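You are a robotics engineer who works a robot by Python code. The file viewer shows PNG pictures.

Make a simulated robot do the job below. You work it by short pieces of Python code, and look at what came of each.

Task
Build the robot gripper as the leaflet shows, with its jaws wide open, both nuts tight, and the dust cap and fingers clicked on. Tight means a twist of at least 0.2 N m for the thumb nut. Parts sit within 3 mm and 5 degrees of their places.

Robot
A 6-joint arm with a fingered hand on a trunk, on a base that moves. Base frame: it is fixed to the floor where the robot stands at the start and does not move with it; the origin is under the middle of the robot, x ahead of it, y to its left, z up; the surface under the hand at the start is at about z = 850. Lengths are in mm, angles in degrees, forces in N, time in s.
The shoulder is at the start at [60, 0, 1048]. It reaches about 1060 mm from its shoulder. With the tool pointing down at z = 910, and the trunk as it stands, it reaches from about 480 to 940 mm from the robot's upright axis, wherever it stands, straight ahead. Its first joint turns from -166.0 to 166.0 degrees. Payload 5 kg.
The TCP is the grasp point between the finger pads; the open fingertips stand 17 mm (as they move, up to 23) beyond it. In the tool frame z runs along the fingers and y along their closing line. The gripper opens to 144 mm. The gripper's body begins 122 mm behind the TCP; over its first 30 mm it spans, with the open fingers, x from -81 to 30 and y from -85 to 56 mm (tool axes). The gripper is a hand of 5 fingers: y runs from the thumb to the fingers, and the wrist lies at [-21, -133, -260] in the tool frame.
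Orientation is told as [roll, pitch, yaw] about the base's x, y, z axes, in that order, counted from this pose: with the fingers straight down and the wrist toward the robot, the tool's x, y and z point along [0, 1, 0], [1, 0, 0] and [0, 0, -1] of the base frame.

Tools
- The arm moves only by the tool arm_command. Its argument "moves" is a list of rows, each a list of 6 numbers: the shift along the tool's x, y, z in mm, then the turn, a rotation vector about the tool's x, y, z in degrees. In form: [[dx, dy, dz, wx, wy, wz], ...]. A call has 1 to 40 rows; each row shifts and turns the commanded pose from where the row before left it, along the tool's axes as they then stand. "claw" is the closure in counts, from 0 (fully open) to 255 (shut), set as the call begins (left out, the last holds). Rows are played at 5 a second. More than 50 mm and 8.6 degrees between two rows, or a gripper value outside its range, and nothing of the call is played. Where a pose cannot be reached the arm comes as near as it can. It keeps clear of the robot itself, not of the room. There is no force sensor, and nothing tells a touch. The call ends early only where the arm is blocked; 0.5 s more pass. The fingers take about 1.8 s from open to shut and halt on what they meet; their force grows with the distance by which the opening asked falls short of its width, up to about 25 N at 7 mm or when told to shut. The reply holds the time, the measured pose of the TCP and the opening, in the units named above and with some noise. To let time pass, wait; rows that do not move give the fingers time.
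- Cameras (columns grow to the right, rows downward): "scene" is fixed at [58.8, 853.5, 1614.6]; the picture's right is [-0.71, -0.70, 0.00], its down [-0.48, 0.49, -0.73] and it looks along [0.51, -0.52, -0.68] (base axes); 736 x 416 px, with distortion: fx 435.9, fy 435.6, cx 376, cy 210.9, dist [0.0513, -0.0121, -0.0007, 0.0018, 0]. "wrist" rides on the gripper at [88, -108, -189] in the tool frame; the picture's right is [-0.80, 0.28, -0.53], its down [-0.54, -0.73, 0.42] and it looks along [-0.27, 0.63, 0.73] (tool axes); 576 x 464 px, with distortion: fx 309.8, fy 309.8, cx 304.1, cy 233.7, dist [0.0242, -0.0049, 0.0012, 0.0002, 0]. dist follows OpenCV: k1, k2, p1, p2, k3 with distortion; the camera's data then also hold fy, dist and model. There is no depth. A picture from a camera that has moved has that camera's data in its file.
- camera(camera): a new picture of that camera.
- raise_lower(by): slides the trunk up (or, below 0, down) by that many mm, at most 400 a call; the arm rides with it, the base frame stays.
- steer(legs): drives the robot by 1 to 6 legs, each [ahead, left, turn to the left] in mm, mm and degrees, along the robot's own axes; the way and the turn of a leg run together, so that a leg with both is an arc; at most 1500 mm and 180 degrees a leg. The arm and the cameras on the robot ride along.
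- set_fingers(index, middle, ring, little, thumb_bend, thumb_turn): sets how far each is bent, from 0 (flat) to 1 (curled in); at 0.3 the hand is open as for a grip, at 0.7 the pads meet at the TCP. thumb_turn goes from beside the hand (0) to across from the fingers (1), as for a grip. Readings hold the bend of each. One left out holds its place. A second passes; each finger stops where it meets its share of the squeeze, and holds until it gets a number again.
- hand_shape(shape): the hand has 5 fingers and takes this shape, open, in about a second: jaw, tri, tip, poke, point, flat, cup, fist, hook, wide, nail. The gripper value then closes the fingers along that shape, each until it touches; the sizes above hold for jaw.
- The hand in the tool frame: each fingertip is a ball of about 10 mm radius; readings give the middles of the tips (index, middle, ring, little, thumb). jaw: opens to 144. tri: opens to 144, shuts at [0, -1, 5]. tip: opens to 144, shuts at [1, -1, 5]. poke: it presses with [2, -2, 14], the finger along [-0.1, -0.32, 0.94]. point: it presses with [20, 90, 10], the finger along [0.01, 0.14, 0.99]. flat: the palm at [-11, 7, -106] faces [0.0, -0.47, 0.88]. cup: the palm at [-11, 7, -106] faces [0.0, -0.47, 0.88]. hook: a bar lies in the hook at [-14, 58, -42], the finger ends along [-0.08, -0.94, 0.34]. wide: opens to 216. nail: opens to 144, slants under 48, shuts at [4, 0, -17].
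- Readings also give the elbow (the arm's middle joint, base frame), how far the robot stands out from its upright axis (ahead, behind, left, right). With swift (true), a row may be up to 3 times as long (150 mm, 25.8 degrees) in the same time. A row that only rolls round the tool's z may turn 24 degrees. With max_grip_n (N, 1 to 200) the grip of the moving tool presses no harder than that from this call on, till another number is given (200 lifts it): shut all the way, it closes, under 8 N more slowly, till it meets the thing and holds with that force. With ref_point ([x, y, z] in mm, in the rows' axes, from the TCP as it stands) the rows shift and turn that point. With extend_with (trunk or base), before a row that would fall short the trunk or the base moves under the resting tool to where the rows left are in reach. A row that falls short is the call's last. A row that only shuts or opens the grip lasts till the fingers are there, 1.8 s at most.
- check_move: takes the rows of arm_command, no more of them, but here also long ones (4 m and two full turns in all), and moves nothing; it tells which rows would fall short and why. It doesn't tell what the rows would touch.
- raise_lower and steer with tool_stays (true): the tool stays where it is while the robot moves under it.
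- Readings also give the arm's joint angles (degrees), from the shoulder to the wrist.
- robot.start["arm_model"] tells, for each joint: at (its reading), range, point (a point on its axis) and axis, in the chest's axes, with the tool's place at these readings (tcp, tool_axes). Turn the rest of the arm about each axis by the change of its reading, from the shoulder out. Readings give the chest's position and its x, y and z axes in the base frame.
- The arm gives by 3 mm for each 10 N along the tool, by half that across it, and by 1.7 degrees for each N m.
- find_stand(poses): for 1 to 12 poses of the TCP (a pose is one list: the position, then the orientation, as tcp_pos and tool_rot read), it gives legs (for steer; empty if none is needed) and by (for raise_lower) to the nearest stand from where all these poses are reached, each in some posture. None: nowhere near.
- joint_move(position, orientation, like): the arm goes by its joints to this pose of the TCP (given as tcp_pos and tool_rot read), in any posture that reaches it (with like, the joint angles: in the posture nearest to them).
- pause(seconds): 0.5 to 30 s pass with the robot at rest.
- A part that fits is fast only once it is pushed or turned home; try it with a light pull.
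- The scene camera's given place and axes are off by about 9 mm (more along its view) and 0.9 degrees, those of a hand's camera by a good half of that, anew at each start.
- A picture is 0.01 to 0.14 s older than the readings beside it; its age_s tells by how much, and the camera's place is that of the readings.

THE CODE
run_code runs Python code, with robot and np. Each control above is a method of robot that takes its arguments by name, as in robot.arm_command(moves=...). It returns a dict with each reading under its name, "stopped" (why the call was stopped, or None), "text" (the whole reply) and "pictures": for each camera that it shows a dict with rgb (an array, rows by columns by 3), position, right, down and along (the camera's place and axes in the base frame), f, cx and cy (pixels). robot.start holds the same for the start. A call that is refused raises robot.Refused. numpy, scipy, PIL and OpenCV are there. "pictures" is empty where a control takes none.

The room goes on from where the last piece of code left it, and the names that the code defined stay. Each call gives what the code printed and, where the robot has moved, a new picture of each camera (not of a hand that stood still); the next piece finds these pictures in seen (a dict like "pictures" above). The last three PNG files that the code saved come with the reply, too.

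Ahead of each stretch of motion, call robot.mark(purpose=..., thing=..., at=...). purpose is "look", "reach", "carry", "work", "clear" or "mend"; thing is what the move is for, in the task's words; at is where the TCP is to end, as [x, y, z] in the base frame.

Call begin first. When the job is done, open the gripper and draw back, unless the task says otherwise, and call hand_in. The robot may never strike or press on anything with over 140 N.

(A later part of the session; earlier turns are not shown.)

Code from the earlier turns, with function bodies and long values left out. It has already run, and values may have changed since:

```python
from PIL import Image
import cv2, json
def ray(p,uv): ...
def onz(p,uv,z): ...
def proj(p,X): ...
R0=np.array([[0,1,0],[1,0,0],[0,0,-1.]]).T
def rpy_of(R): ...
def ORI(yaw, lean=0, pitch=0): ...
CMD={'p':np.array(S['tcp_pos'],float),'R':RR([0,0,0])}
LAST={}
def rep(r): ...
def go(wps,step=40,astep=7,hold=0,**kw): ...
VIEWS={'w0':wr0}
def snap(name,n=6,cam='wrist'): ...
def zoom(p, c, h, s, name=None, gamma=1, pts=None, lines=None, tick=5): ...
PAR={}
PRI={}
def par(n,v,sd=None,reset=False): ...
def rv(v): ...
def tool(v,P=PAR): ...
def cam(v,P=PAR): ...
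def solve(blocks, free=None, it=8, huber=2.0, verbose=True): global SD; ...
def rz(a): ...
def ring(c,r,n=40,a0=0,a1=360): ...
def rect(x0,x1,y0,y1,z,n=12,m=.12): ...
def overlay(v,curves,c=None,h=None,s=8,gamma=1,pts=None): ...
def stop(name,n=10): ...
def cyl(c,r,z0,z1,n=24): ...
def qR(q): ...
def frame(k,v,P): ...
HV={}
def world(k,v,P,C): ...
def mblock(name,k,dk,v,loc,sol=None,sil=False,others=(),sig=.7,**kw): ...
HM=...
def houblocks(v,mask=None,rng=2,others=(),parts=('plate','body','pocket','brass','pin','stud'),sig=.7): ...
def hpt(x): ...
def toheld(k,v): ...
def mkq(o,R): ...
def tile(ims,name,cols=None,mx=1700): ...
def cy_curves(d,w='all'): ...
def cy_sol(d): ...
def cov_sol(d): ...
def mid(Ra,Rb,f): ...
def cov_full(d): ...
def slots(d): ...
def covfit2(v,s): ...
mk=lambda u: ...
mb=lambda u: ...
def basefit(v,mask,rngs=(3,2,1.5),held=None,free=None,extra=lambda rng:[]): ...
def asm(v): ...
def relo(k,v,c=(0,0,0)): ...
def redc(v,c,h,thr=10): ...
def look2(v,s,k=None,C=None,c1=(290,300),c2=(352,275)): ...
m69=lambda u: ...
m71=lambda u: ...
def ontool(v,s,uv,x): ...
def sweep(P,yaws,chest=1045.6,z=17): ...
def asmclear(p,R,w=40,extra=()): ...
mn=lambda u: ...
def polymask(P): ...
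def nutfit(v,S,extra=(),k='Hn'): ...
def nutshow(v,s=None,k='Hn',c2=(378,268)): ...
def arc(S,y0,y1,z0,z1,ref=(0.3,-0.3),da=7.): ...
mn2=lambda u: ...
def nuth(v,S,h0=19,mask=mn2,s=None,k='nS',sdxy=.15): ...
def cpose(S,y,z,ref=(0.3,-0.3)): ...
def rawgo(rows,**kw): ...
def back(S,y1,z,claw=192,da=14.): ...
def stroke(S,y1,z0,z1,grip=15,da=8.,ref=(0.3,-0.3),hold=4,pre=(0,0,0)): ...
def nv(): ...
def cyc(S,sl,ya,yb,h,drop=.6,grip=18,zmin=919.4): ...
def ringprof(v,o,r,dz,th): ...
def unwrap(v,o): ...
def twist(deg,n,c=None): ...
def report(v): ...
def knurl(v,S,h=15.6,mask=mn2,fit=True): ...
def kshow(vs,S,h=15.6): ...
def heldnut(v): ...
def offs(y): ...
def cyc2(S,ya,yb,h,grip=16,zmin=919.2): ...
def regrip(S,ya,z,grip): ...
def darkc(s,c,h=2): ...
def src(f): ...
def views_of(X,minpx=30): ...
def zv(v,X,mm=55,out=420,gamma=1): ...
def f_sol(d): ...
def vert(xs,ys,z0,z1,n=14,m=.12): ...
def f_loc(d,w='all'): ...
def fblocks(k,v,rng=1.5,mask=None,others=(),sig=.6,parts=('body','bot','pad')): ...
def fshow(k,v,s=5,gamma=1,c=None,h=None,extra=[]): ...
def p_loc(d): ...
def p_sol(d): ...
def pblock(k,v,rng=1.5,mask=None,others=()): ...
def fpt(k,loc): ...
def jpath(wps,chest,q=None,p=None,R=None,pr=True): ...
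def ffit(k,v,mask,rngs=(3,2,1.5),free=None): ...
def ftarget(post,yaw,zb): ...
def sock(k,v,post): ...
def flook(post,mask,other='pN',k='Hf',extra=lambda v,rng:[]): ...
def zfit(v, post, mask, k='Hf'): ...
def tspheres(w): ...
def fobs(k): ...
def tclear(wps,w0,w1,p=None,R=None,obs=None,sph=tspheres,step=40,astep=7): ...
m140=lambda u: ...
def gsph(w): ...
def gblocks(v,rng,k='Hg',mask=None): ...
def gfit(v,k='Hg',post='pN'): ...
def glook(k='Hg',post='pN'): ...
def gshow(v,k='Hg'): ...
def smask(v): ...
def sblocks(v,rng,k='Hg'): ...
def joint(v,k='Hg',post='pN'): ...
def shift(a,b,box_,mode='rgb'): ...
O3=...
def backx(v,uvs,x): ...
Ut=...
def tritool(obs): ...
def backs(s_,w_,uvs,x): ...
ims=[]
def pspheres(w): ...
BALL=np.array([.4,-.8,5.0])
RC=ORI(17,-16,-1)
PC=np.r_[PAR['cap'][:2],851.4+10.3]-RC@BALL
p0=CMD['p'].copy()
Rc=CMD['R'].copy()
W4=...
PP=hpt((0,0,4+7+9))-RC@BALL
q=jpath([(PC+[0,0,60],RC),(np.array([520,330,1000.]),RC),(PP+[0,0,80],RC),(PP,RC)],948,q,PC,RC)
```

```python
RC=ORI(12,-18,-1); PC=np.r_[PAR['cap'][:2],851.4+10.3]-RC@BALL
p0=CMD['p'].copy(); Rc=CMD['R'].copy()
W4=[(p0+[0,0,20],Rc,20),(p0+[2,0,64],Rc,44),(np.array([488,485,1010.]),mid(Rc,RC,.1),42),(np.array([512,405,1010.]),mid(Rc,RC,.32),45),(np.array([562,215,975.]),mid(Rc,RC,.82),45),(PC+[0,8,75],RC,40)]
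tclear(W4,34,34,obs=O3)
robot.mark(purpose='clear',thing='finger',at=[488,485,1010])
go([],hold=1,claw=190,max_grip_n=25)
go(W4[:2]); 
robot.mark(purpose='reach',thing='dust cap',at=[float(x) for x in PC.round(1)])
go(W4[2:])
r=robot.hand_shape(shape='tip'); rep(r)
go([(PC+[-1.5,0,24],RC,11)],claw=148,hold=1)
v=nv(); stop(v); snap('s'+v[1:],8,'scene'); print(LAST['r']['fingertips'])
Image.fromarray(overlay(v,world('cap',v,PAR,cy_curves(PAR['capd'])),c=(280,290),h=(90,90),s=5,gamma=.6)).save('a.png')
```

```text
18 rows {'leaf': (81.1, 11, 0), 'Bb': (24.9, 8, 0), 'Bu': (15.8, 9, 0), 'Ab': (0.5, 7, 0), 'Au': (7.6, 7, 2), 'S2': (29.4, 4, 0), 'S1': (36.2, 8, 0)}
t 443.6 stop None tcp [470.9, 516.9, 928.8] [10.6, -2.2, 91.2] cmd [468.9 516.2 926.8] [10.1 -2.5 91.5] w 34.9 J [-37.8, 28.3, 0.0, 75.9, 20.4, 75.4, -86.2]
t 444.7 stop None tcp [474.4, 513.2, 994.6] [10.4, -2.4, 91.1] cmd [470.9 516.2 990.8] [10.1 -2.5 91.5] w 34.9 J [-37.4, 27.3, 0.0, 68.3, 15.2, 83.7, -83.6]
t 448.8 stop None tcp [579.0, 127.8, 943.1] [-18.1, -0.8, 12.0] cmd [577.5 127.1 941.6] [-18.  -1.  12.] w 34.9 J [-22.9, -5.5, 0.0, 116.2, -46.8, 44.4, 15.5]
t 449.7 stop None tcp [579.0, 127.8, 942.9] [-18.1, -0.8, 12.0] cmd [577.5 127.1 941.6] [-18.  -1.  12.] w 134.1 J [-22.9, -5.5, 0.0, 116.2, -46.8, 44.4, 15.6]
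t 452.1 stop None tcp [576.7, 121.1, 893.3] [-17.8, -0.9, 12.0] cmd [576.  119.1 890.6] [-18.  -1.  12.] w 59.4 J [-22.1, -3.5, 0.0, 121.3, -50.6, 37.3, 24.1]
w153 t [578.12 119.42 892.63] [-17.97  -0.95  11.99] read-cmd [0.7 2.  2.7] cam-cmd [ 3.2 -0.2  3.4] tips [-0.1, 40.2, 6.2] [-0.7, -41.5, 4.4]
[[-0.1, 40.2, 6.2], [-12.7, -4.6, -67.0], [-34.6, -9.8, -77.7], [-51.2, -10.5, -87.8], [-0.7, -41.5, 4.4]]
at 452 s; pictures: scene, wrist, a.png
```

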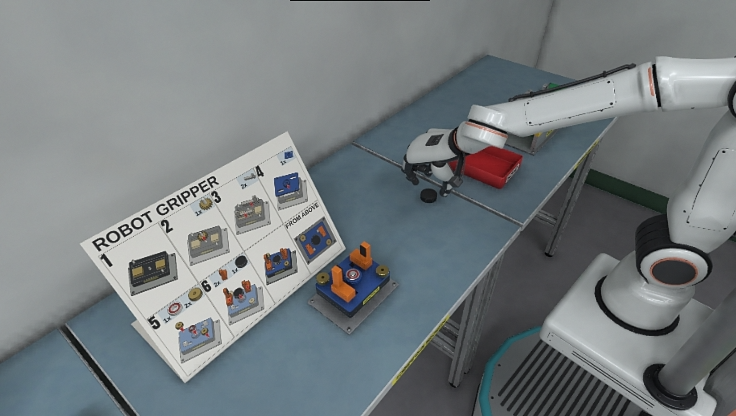

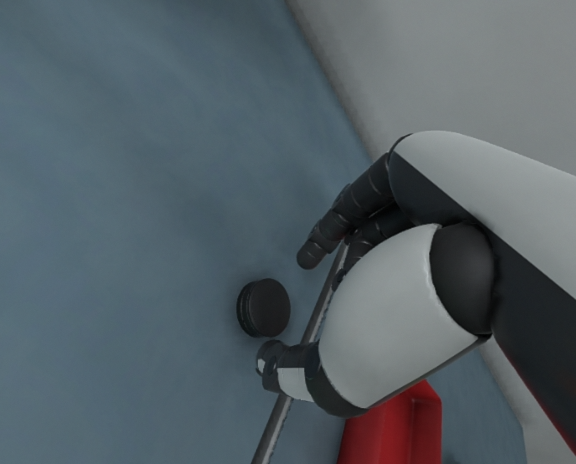

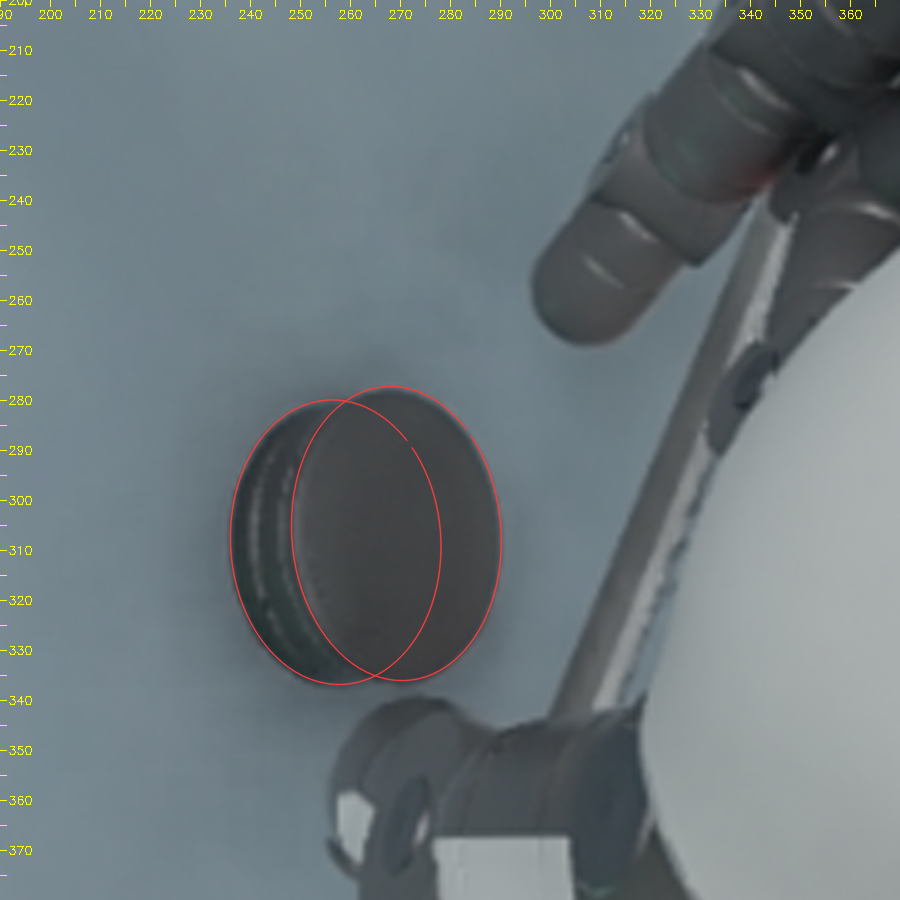

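```python
HM['c0']=polymask([(576,175),(470,135),(410,128),(388,148),(340,190),(300,243),(294,258),(304,271),(316,268),(330,253),(345,245),(330,285),(318,340),(300,343),(273,338),(258,350),(254,372),(266,392),(335,420),(365,415),(490,338),(560,464),(576,464)])
def capblocks(k,v,rng,mask,others=()):
    return [mblock(k+'sil',k,'capd',v,lambda d:[ring((0,0,0),d[0]-.35,120),ring((0,0,-d[1]),d[0]-.1,120)],lambda d:[cyl((0,0),d[0]-.36,-d[1],0,64)],sil=True,rng=rng,mask=mask,others=others,thr=3,sig=.5,mode='rgb')]
v='w153'
for rng in (2,1.5): solve(capblocks('cap',v,rng,HM['c0']),free=['d_'+v],it=4,verbose=False)
t,Rt=tool(v); print(PAR['d_'+v].round(2),t.round(2)); report(v)
pc=CMD['p']+(PC-t)+[0,0,-.3]; print(pc)
go([(pc+[0,0,9],RC,9),(pc,RC,4.5)],hold=1)
v=nv(); stop(v); snap('s'+v[1:],8,'scene'); PAR['d_'+v][:]=PAR['d_w153']
for rng in (3,2,1.5): solve(capblocks('cap',v,rng,HM['c0']),free=['d_'+v],it=4,verbose=False)
t,Rt=tool(v); report(v); A_=rz(12)
for nm,b in (('idx',LAST['r']['fingertips'][0]),('th',LAST['r']['fingertips'][4])): print(nm,(A_.T@(t+Rt@np.array(b)-np.r_[PAR['cap'][:2],851.4])).round(1))
Image.fromarray(overlay(v,world('cap',v,PAR,cy_curves(PAR['capd'])),c=(290,305),h=(70,70),s=6,gamma=.6)).save('a.png')
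```

```text
[ 1.23 -0.48 -1.31  0.    0.    0.  ] [579.35 118.94 891.32]
  in tool axes: fit-cmd [-1.03  3.21 -0.38] yaw lag [ 0.03  0.05 -0.  ] tips [-0.1, 40.2, 6.2] [-0.7, -41.5, 4.4]
[574.22346471 119.30271675 865.56126454]
t 453.2 stop None tcp [574.1, 122.7, 869.4] [-18.0, -0.9, 12.1] cmd [574.2 119.3 865.6] [-18.  -1.  12.] w 59.5 J [-22.2, -2.0, 0.0, 123.3, -53.8, 34.5, 29.6]
w154 t [575.79 120.   867.99] [-18.11  -0.83  12.03] read-cmd [-0.1  3.4  3.8] cam-cmd [ 2.4 -0.4  3.4] tips [-0.1, 40.2, 6.2] [-0.7, -41.5, 4.4]
  in tool axes: fit-cmd [-1.36  2.98 -1.64] yaw lag [-0.11  0.17  0.03] tips [-0.1, 40.2, 6.2] [-0.7, -41.5, 4.4]
idx [40.7 -0.8 10.9]
th [-41.   -0.8  11.6]
at 453 s; pictures: scene, wrist, a.png
```

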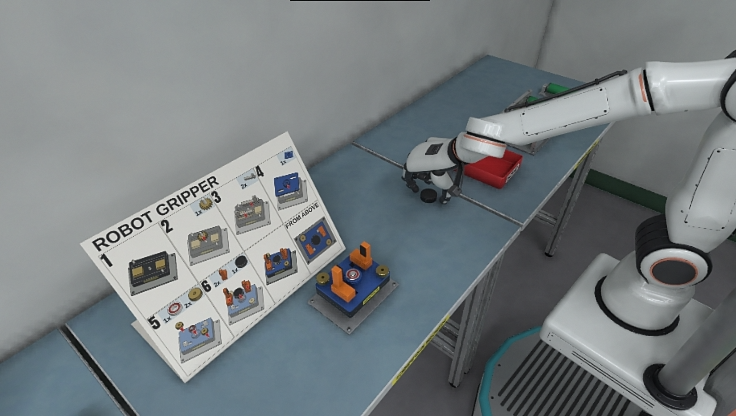

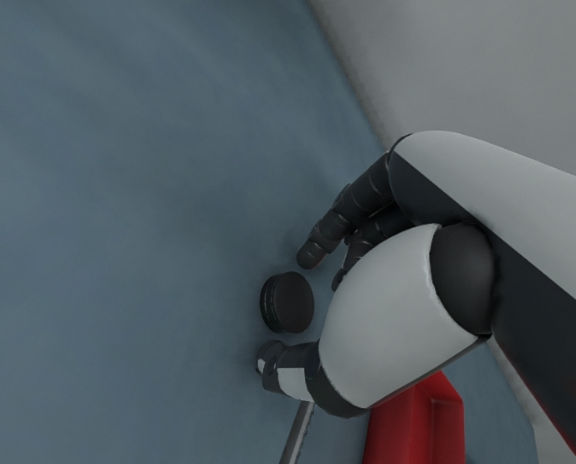

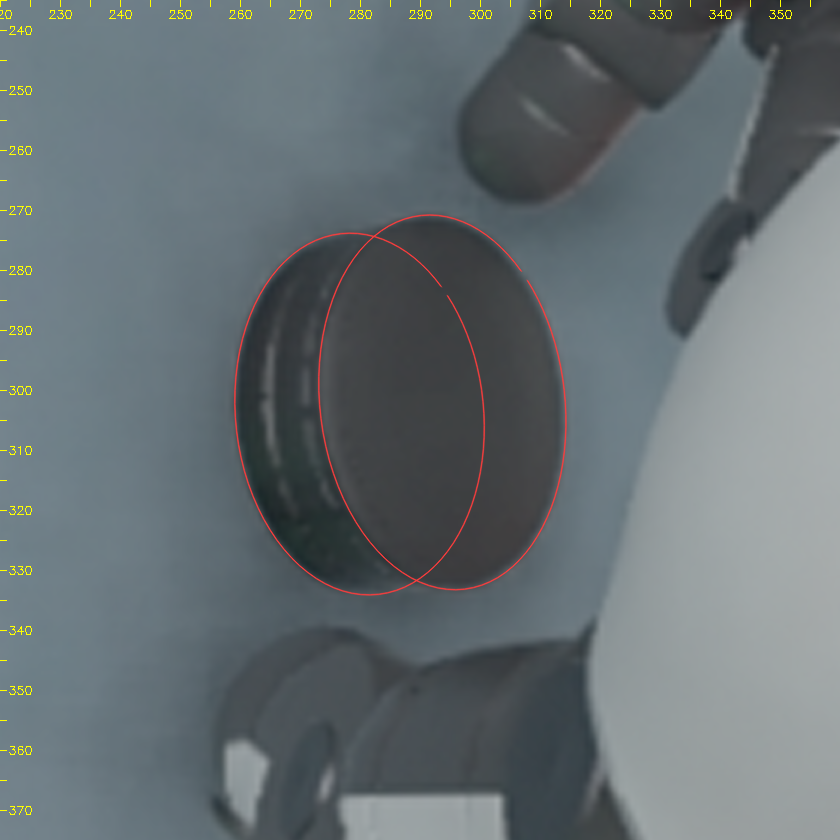

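```python
p0=CMD['p'].copy()
go([(p0+rz(12)@np.array([0,.6,-1.0]),None,3)],hold=6,claw=255,max_grip_n=10)
v=nv(); stop(v); snap('s'+v[1:],8,'scene'); HV['s'+v[1:]]=v; print(LAST['r']['fingertips'])
PAR['d_'+v][:]=PAR['d_w154']
Image.fromarray(overlay(v,world('cap',v,PAR,cy_curves(PAR['capd'])),c=(290,305),h=(70,70),s=6,gamma=.6)).save('a.png')
```

```text
t 455.1 stop None tcp [575.5, 121.7, 869.2] [-18.0, -0.9, 12.1] cmd [574.1 119.9 864.6] [-18.  -1.  12.] w 39.5 J [-22.3, -1.9, 0.0, 123.3, -54.0, 34.4, 29.9]
w155 t [576.35 120.5  867.51] [-17.99  -0.91  12.  ] read-cmd [1.4 1.8 4.6] cam-cmd [2.9 0.9 4.2] tips [0.5, 31.0, 6.8] [0.1, -28.0, 3.4]
[[0.5, 31.0, 6.8], [-11.9, -5.7, -75.7], [-35.3, -9.4, -87.4], [-50.9, -10.8, -95.3], [0.1, -28.0, 3.4]]
at 455 s; pictures: scene, wrist, a.png
```

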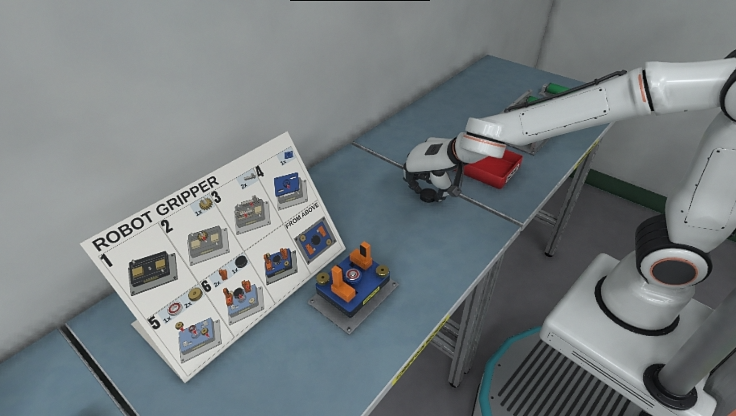

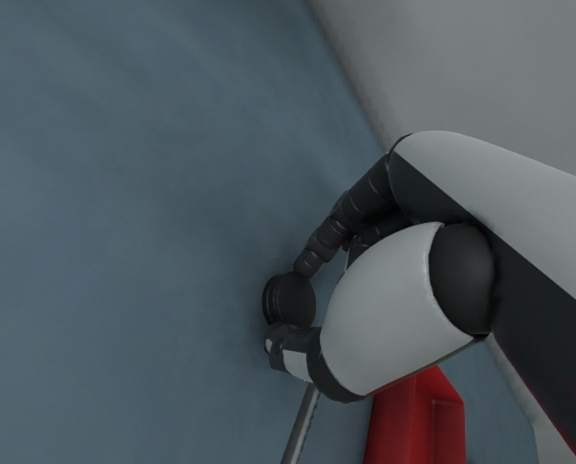

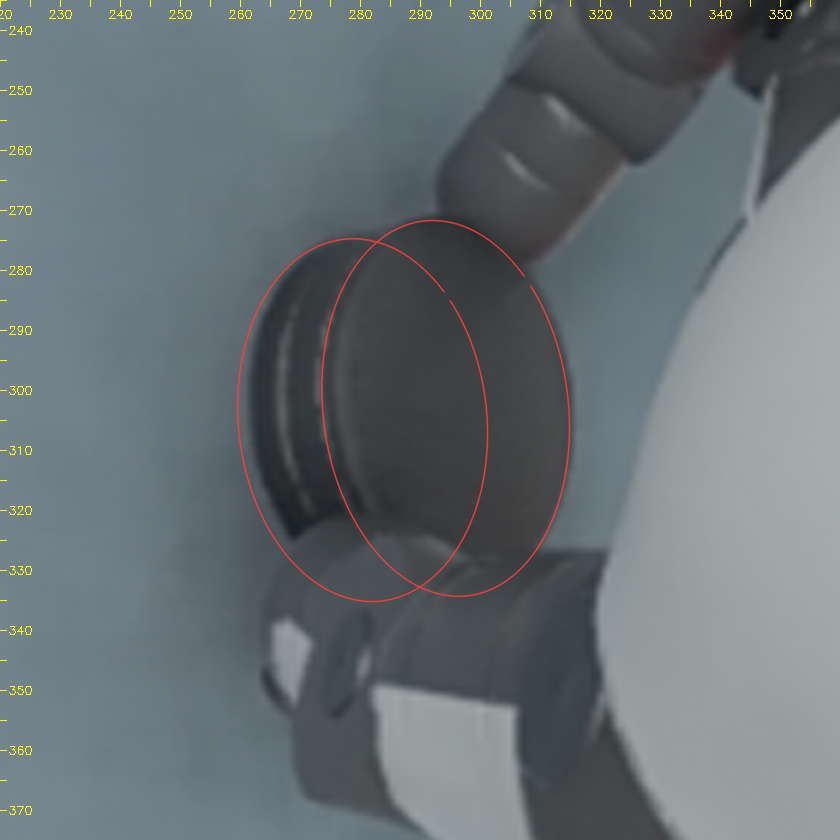

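```python
HM['c1']=polymask([(576,175),(470,135),(410,128),(388,148),(340,195),(305,238),(292,263),(293,270),(307,279),(316,272),(328,262),(345,250),(343,272),(325,305),(321,325),(300,325),(290,321),(277,319),(268,326),(262,342),(268,368),(335,405),(365,403),(490,338),(560,464),(576,464)])
o,R_=toheld('cap','w155'); q=mkq(o,R_); q[3]=0; print(q.round(2)); par('Hk',q,[1,1.5,1,.001,6,6],reset=True)
def capin(k,v,rng,mask,others=()):
    return [mblock(k+'in',k,'capin',v,lambda d:[ring((0,0,0),d[0],120)],None,rng=rng,mask=lambda u:mask(u) and u[0]<CAPX[0] and CAPX[1]<u[1]<CAPX[2],others=others,thr=2,sig=.8,mode='gray')]
par('capin',[21.0],[1],reset=True)
CAPX=[280,282,322]; solve(capin('cap','w154',1.5,HM['c0']),free=['capin'],it=4); print(PAR['capin'])
def capfit(k,v,mask,rngs=(3,2,1.3),others=()):
    for rng in rngs: solve(capblocks(k,v,rng,mask,others)+capin(k,v,min(rng,2),mask),free=[k],it=4,verbose=False)
    o,Rw=frame(k,v,PAR); print(k,PAR[k].round(2),'sd',SD[k].round(2),'lean (base x,y)',np.degrees(Rw[:2,2]).round(1),'top',o.round(2))
CAPX=[284,282,318]; capfit('Hk','w155',HM['c1'])
def capshow(k,v,c=(290,300),h=(45,45),s=9,extra=[]): return overlay(v,world(k,v,PAR,cy_curves(PAR['capd']))+extra,c=c,h=h,s=s,gamma=.55)
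tile([capshow('Hk','w155'),capshow('Hk','s155',c=(428,192),h=(22,22),s=18)],'a.png')
```

```text
[-1.13 -1.02 -2.06  0.   17.99  0.92]
cost 1.8
[21.62223701]
Hk [ 0.43 -1.74 -2.14  0.   17.88  1.59] sd [0.33 0.2  0.57 0.   0.4  0.46] lean (base x,y) [0.6 0.2] top [578.75 117.47 865.61]
at 455 s; pictures: a.png
```

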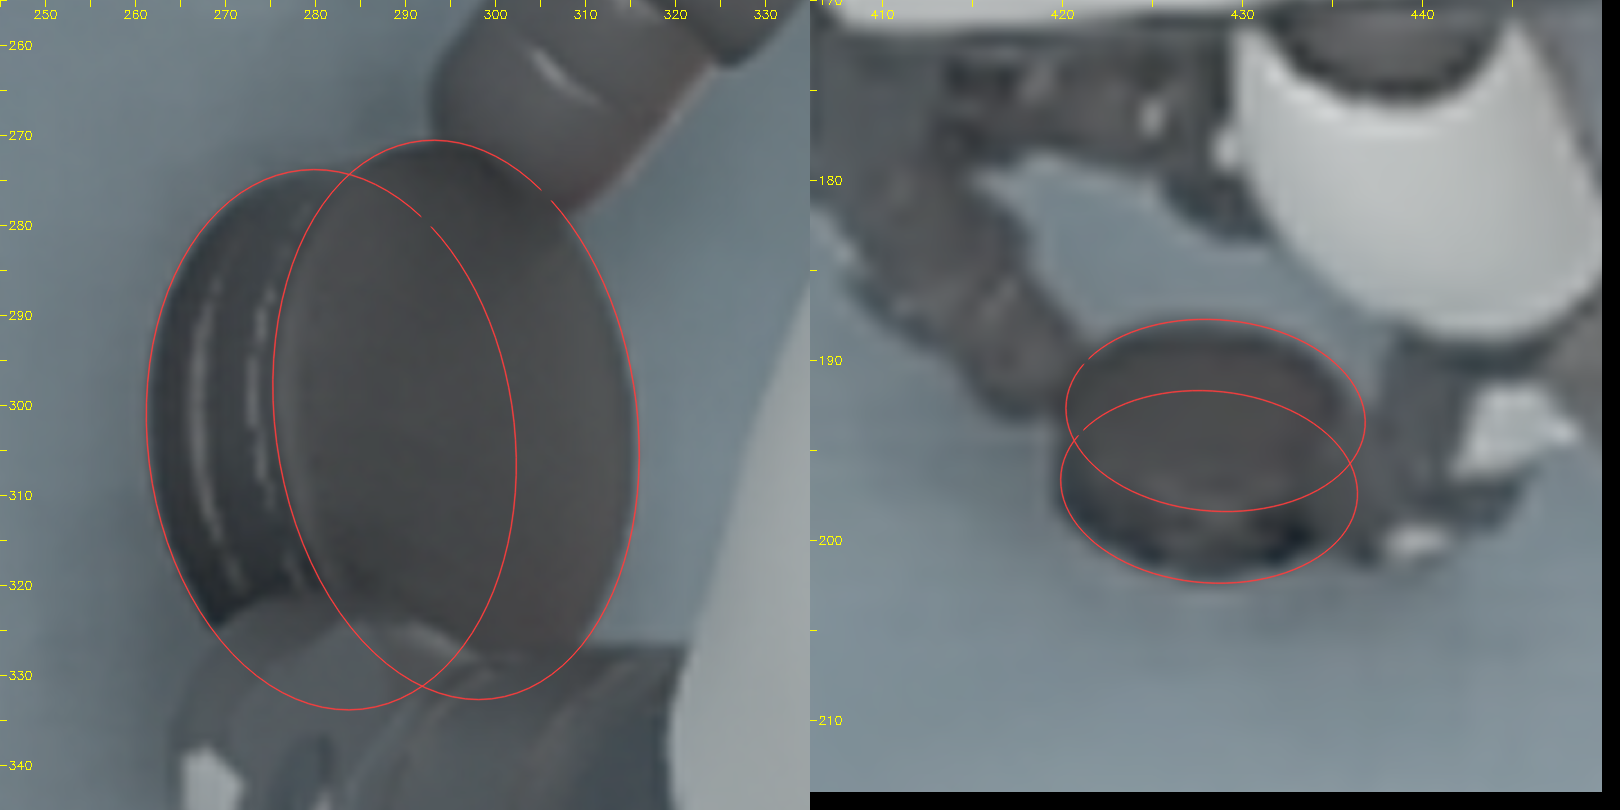

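```python
PRI['Hk']=(PAR['Hk'].copy(),np.array([.7,.7,.6,.001,3,2]))
CC=np.r_[PAR['cv'][:2],0]; print('cover centre',PAR['cv'].round(2),'bearing',PAR['bz'].round(2),'housing',PAR['hou'].round(2))
def cpose_(zb,yaw=12):
    A=RC@R0.T; return np.r_[CC[:2],903.4+zb+13.9]-A@PAR['Hk'][:3]
p1=cpose_(21); off_=np.array([2.0,0.5,1.2]); print(p1)
p0=CMD['p'].copy()
W5=[(p0+[0,0,10],RC,10),(p0+[-3,12,48],RC,40),(np.array([528,320,998.]),RC,42),(np.array([500,420,1008.]),RC,40),(np.r_[p1[:2]-off_[:2]+[1,-5],998],RC,30),(p1-off_+[0,0,28],RC,22),(p1-off_,RC,10)]
def csph(w):
    q=PAR['Hk']; X=np.r_[ring((0,0,-7),15,12)]; X=(X@qR(q).T+q[:3])@R0
    return np.r_[pspheres(w),np.c_[X,[7.5]*len(X)]]
tclear(W5,41,41,obs=O3,sph=csph)
robot.mark(purpose='carry',thing='dust cap',at=[float(x) for x in cpose_(7).round(1)])
go(W5,hold=2)
v=nv(); stop(v); snap('s'+v[1:],8,'scene'); HV['s'+v[1:]]=v
Image.fromarray(capshow('Hk',v,c=(265,310),h=(140,140),s=5,extra=asm(v))).save('a.png')
```

```text
cover centre [491.84 473.22 903.38  94.1 ] bearing [492.19 473.73 917.35  -0.  ] housing [491.84 473.22 899.38 -85.9 ]
[490.90771663 475.3885967  939.79398224]
18 rows {'leaf': (85.8, 0, 17), 'Bb': (6.3, 45, 17), 'Bu': (6.4, 45, 13), 'Ab': (9.6, 39, 17), 'Au': (12.0, 39, 17), 'S2': (23.2, 0, 17), 'S1': (24.2, 44, 17)}
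t 459.2 stop None tcp [489.1, 476.8, 941.9] [-18.0, -0.9, 12.1] cmd [488.9 474.9 938.6] [-18.  -1.  12.] w 40.3 J [-60.8, 22.5, 0.0, 81.9, -65.1, 78.5, 35.2]
w156 t [490.59 475.25 940.98] [-18.08  -0.89  12.01] read-cmd [0.2 1.9 3.3] cam-cmd [2.5 0.1 3.9] tips [0.5, 31.0, 6.8] [0.1, -29.1, 3.3]
at 459 s; pictures: scene, wrist, a.png
```

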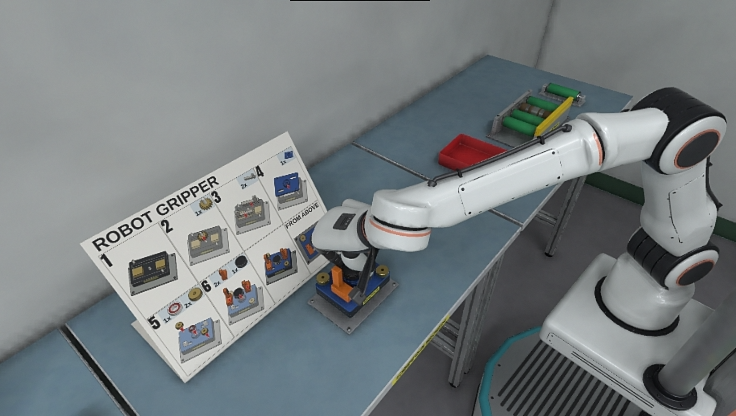

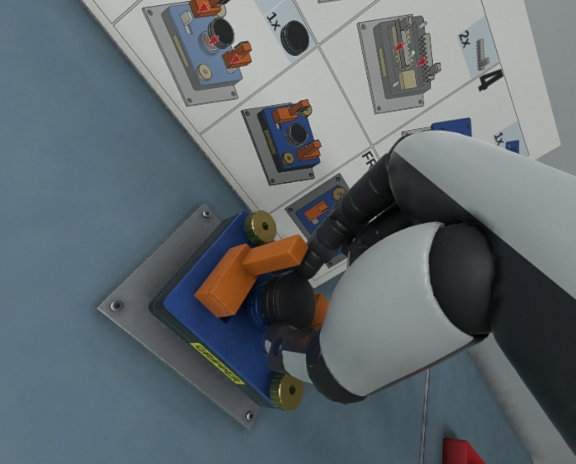

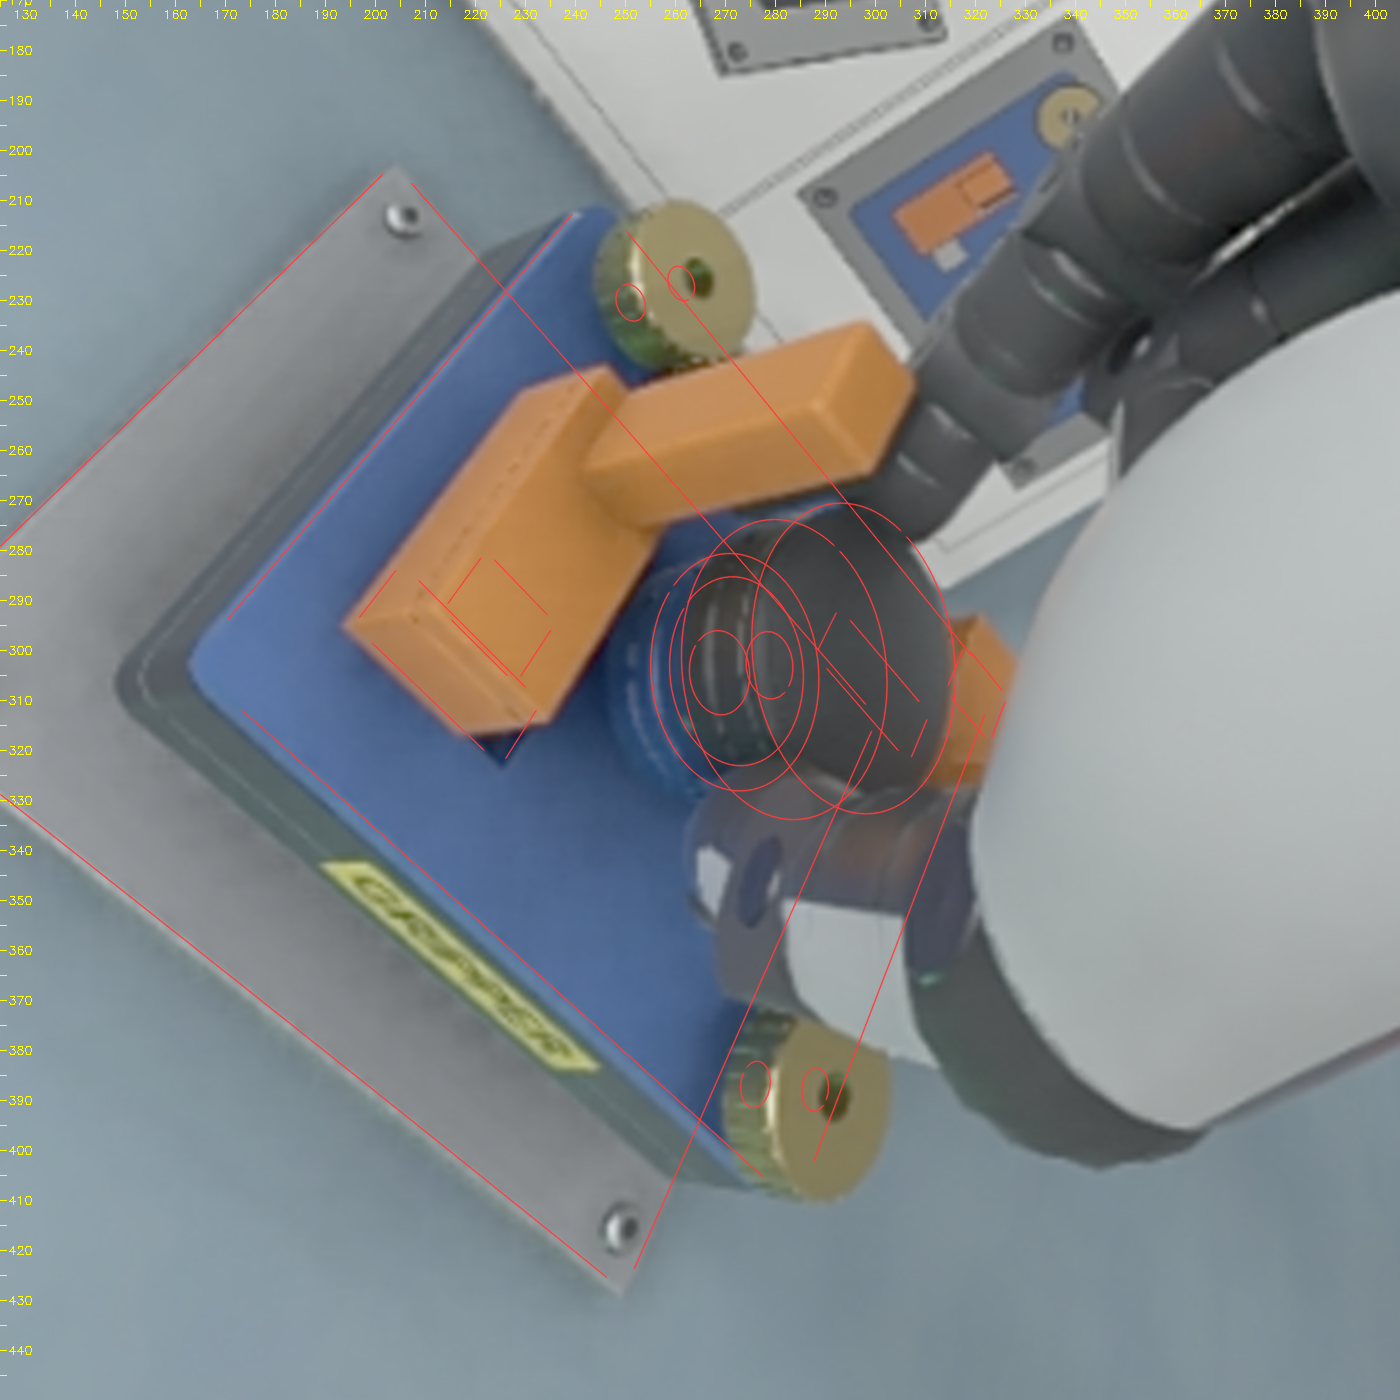

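```python
print(PAR['nutd'])
par('N1',np.r_[hpt((46.05,-40,19.7)),0],[.5,.5,.5,.01],reset=True); par('N2',np.r_[hpt((-46.05,40,19.7)),0],[.5,.5,.5,.01],reset=True)
def nblocks(k,v,rng,mask,others=()): return [mblock(k+'h',k,'nutd',v,lambda d:[ring((0,0,0),d[2],40)],None,rng=rng,mask=mask,thr=4,sig=.5,mode='rgb')]
for rng in (2,1.3):
    solve(sum([nblocks('N1',v_,rng,None) for v_ in ('w133','w137','w129','w140','w97','w100')],[])+sum([nblocks('N2',v_,rng,None) for v_ in ('w129','w140','w130')],[]),free=['N1','N2'],it=4,verbose=False)
print(relo('N1','w156'),relo('N2','w156'))
def hblocks(v,rng,mask,k='Hk'):
    ot=[('FB',f_sol(PAR['fd'])),('FA',f_sol(PAR['fd']))]+([(k,cy_sol(PAR['capd']))] if k else [])
    nuts=[('hou',[cyl((46,-40),13,4,20),cyl((-46,40),13,4,20)])]
    B=houblocks(v,mask,rng,[('cv',cov_full(PAR['covd']))]+ot+nuts,('plate',))
    B+=[mblock('cp','cv','covd',v,lambda d:rect(-d[0],d[0],-d[1],d[1],0,60,.07),cov_sol,mode='rgb',rng=rng,mask=mask,sig=.7,thr=4,others=ot+nuts)]
    return B+nblocks('N1',v,rng,mask)+nblocks('N2',v,rng,mask)
def crel(v,k='Hk'):
    o,Rw=frame(k,v,PAR); b=o-13.9*Rw[:,2]; print(v,'cap bottom centre - boss (base axes)',(b[:2]-CC[:2]).round(2),'height over cover',round(b[2]-903.4,2),'lean',np.degrees(Rw[:2,2]).round(1)); return b
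def cfit(v):
    for rng in (3,2,1.5): solve(hblocks(v,rng,HM['c1']),free=['d_'+v],it=4,verbose=False)
    print('d',PAR['d_'+v].round(2),SD['d_'+v].round(2),'tool',tool(v)[0].round(2)); report(v)
    capfit('Hk',v,HM['c1'],(1.5,1.2),others=[('FA',f_sol(PAR['fd']))]); return crel(v)
cfit('w156')
par('FA',PAR['FA'].copy(),[2,2,2,2],reset=True)
mA=lambda u:HM['c1'](u)
for rng in (2.5,1.5): solve(fblocks('FA','w156',rng,mA),free=['FA'],it=4,verbose=False)
print('FA',relo('FA','w156'),PAR['FA'].round(2)); sock('FA','w156','pN')
def cshow(v):
    ex=world('cv',v,PAR,[ring((0,0,11),17.8,60),ring((0,0,0),17.8,60)])
    tile([capshow('Hk',v,c=(283,302),h=(45,45),s=9,extra=ex),fshow('FA',v,4,c=(240,315),h=(100,101),gamma=.7,extra=world('cv',v,PAR,rect(-63.2,63.2,-49.3,49.3,0))+world('N1',v,PAR,[ring((0,0,0),2.9,20)])+world('N2',v,PAR,[ring((0,0,0),2.9,20)]))],'a.png')
cshow('w156')
```

```text
[12.79854175 10.48778643  3.33546022]
(array([ 45.81, -39.94,  20.18]), 'lean', array([0., 0.])) (array([-45.9 ,  39.87,  20.52]), 'lean', array([0., 0.]))
d [ 1.93 -0.72 -1.33  0.13  0.19  0.01] [0.09 0.08 0.17 0.05 0.05 0.04] tool [492.52 474.53 939.65]
  in tool axes: fit-cmd [-1.36  3.47 -0.62] yaw lag [0.09 0.26 0.02] tips [0.5, 31.0, 6.8] [0.1, -29.1, 3.3]
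Hk [-0.08 -2.02 -2.56  0.   19.18  0.71] sd [0.26 0.17 0.44 0.   0.38 0.48] lean (base x,y) [ 0.2 -1.2] top [493.03 471.87 937.83]
w156 cap bottom centre - boss (base axes) [ 1.14 -1.05] height over cover 20.54 lean [ 0.2 -1.2]
FA (array([-41.73,   1.41,   8.53]), 'lean', array([0., 0.])) [490.26 514.95 907.9  -85.01]
w156 socket - post top (housing axes) [  0.98   1.32 -14.67] bottom over cover 4.5 yaw 0.89 lean x,y [0. 0.]
at 459 s; pictures: a.png
```

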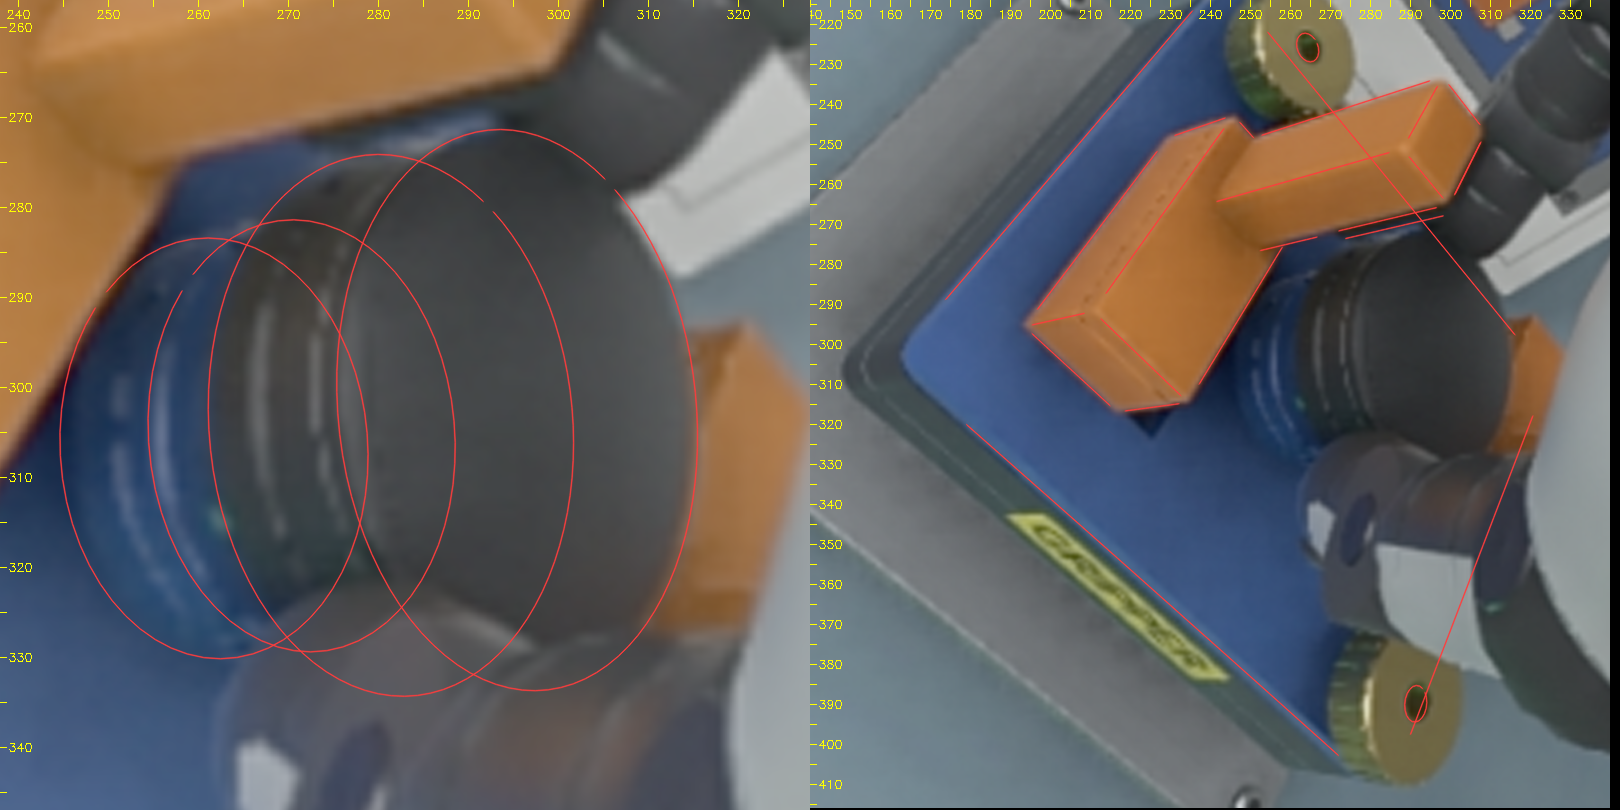

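```python
p0=CMD['p'].copy(); Rc=rv([-.6,0,0])@CMD['R']; print(rpy_of(Rc))
go([(p0+[-.7,.6,-3.5],Rc,5),(p0+[-.7,.6,-7],Rc,4)],hold=2)
def clook():
    v=nv(); stop(v); PAR['d_'+v][:]=PAR['d_w%d'%(int(v[1:])-1)]; cfit(v)
    keep=PAR['FA'].copy()
    for rng in (2,1.5): solve(fblocks('FA',v,rng,mA),free=['FA'],it=4,verbose=False)
    sock('FA',v,'pN'); cshow(v); return v
v=clook()
```

```text
[-18.58695658  -0.8752027   12.00960475]
t 460.1 stop None tcp [490.0, 477.7, 934.1] [-18.7, -0.6, 12.0] cmd [488.2 475.5 931.6] [-18.6  -0.9  12. ] w 40.3 J [-61.0, 23.3, 0.0, 81.8, -65.5, 78.8, 35.3]
w157 t [490.92 476.23 933.53] [-18.81  -0.59  12.05] read-cmd [1.8 2.2 2.5] cam-cmd [3.9 0.9 3.3] tips [0.5, 31.0, 6.8] [0.1, -29.1, 3.3]
d [ 1.6  -0.8  -0.87  0.17  0.19  0.01] [0.09 0.08 0.17 0.05 0.05 0.04] tool [492.52 475.43 932.66]
  in tool axes: fit-cmd [-1.24  4.21 -0.67] yaw lag [-0.01  0.43  0.04] tips [0.5, 31.0, 6.8] [0.1, -29.1, 3.3]
Hk [-0.23 -2.03 -2.74  0.   18.42  2.8 ] sd [0.27 0.17 0.44 0.   0.37 0.48] lean (base x,y) [2.2 0.6] top [492.9  472.64 930.71]
w157 cap bottom centre - boss (base axes) [ 0.52 -0.74] height over cover 13.42 lean [2.2 0.6]
w157 socket - post top (housing axes) [  0.98   1.29 -14.43] bottom over cover 4.75 yaw 0.94 lean x,y [0. 0.]
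at 460 s; pictures: scene, wrist, a.png
```

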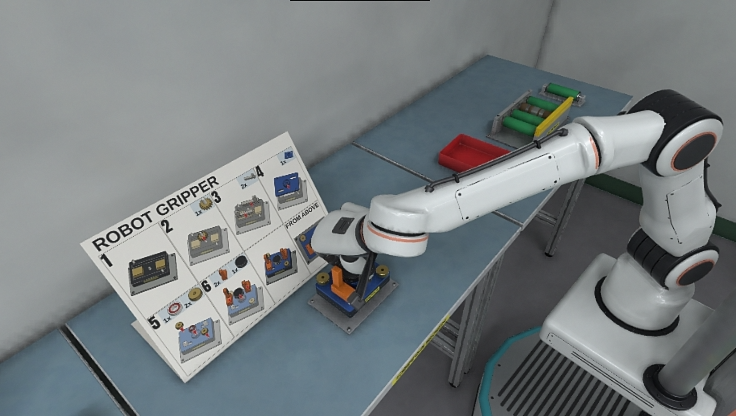

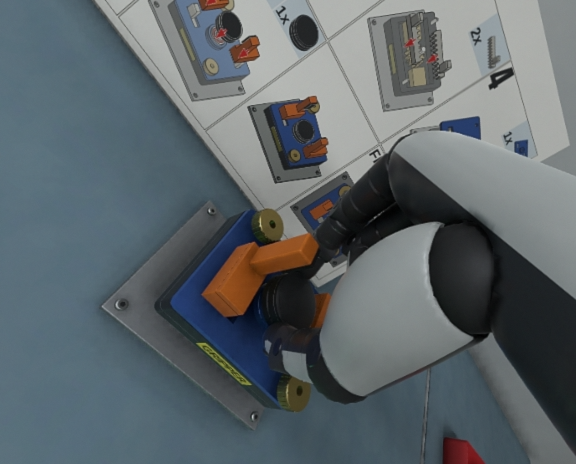

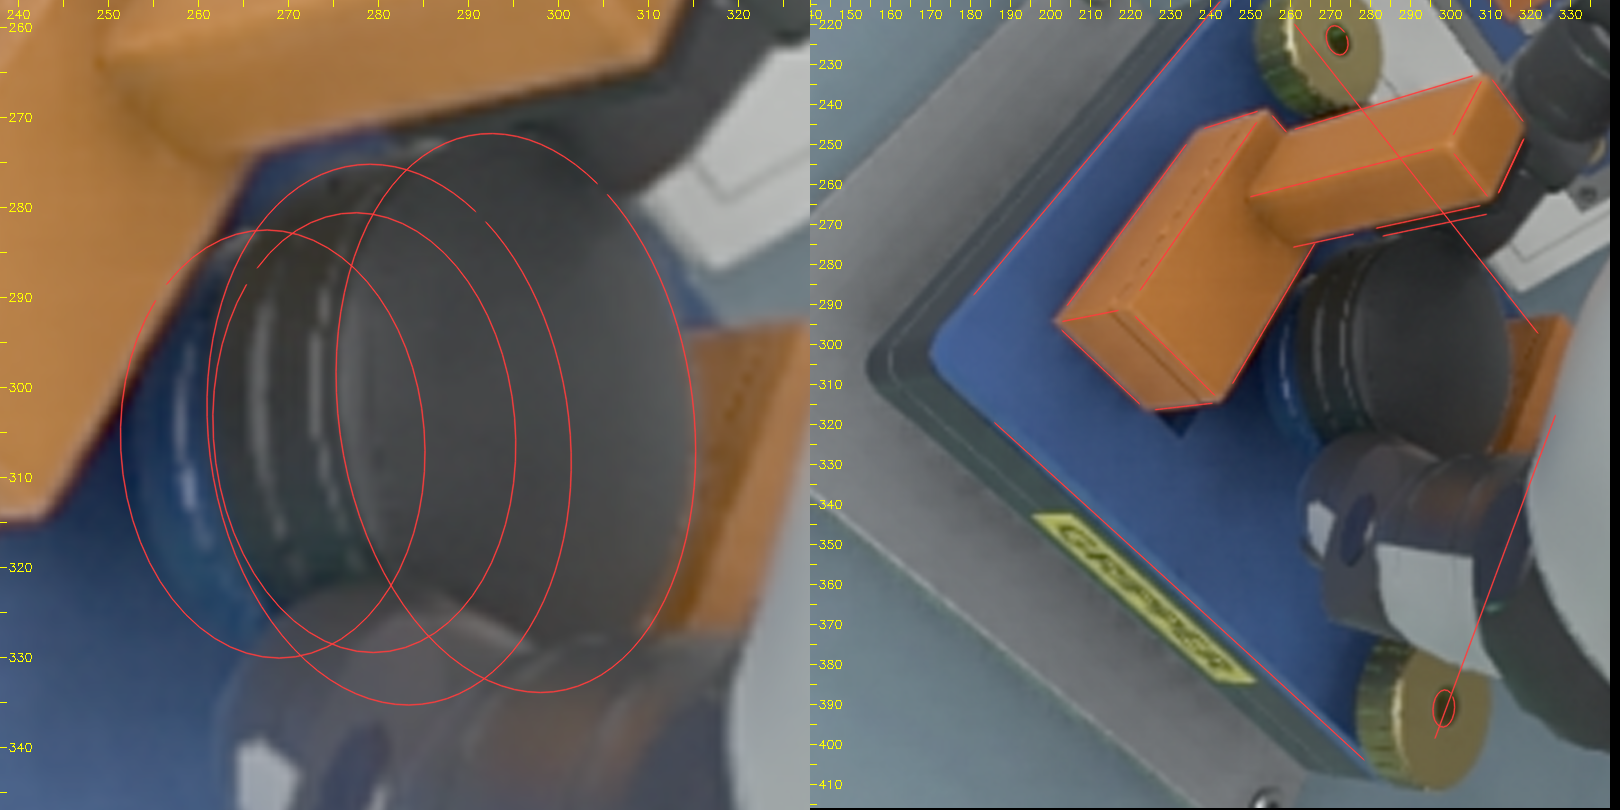

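```python
robot.mark(purpose='work',thing='dust cap',at=[492.0,475.6,926.3])
PAR['Hk'][:]=[.1,-1.9,-2.4,0,18.5,1.4]; PRI['Hk']=(PAR['Hk'].copy(),np.array([.7,.7,.6,.001,2,1]))
p0=CMD['p'].copy()
go([(p0+[-.3,.2,-5],None,1.7)],hold=2)
v=clook()
print('cap shift in picture',shift('w157',v,(264,282,285,318)),shift('w157',v,(308,317,296,322)))
```

```text
t 461.6 stop None tcp [489.2, 476.5, 931.0] [-18.7, -0.6, 12.0] cmd [487.9 475.7 926.6] [-18.6  -0.9  12. ] w 40.4 J [-61.0, 23.3, 0.0, 82.4, -65.5, 78.2, 36.0]
w158 t [490.32 475.42 929.28] [-18.75  -0.7   12.04] read-cmd [1.3 0.8 4.4] cam-cmd [ 3.6 -0.7  3.7] tips [0.7, 30.5, 4.9] [-1.1, -29.2, 3.7]
d [ 1.66 -0.24 -1.02  0.16  0.24  0.02] [0.09 0.08 0.17 0.05 0.05 0.04] tool [491.99 475.19 928.26]
  in tool axes: fit-cmd [-1.79  3.9  -1.12] yaw lag [0.04 0.38 0.05] tips [0.7, 30.5, 4.9] [-1.1, -29.2, 3.7]
Hk [-0.16 -2.76 -3.08  0.   20.04  2.06] sd [0.26 0.17 0.44 0.   0.34 0.42] lean (base x,y) [ 1.8 -1.1] top [492.6  471.63 926.22]
w158 cap bottom centre - boss (base axes) [ 0.33 -1.31] height over cover 8.93 lean [ 1.8 -1.1]
w158 socket - post top (housing axes) [  1.01   1.25 -14.32] bottom over cover 4.86 yaw 0.94 lean x,y [0. 0.]
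cap shift in picture [1.29 0.01] [-0.82  0.6 ]
at 462 s; pictures: scene, wrist, a.png
```

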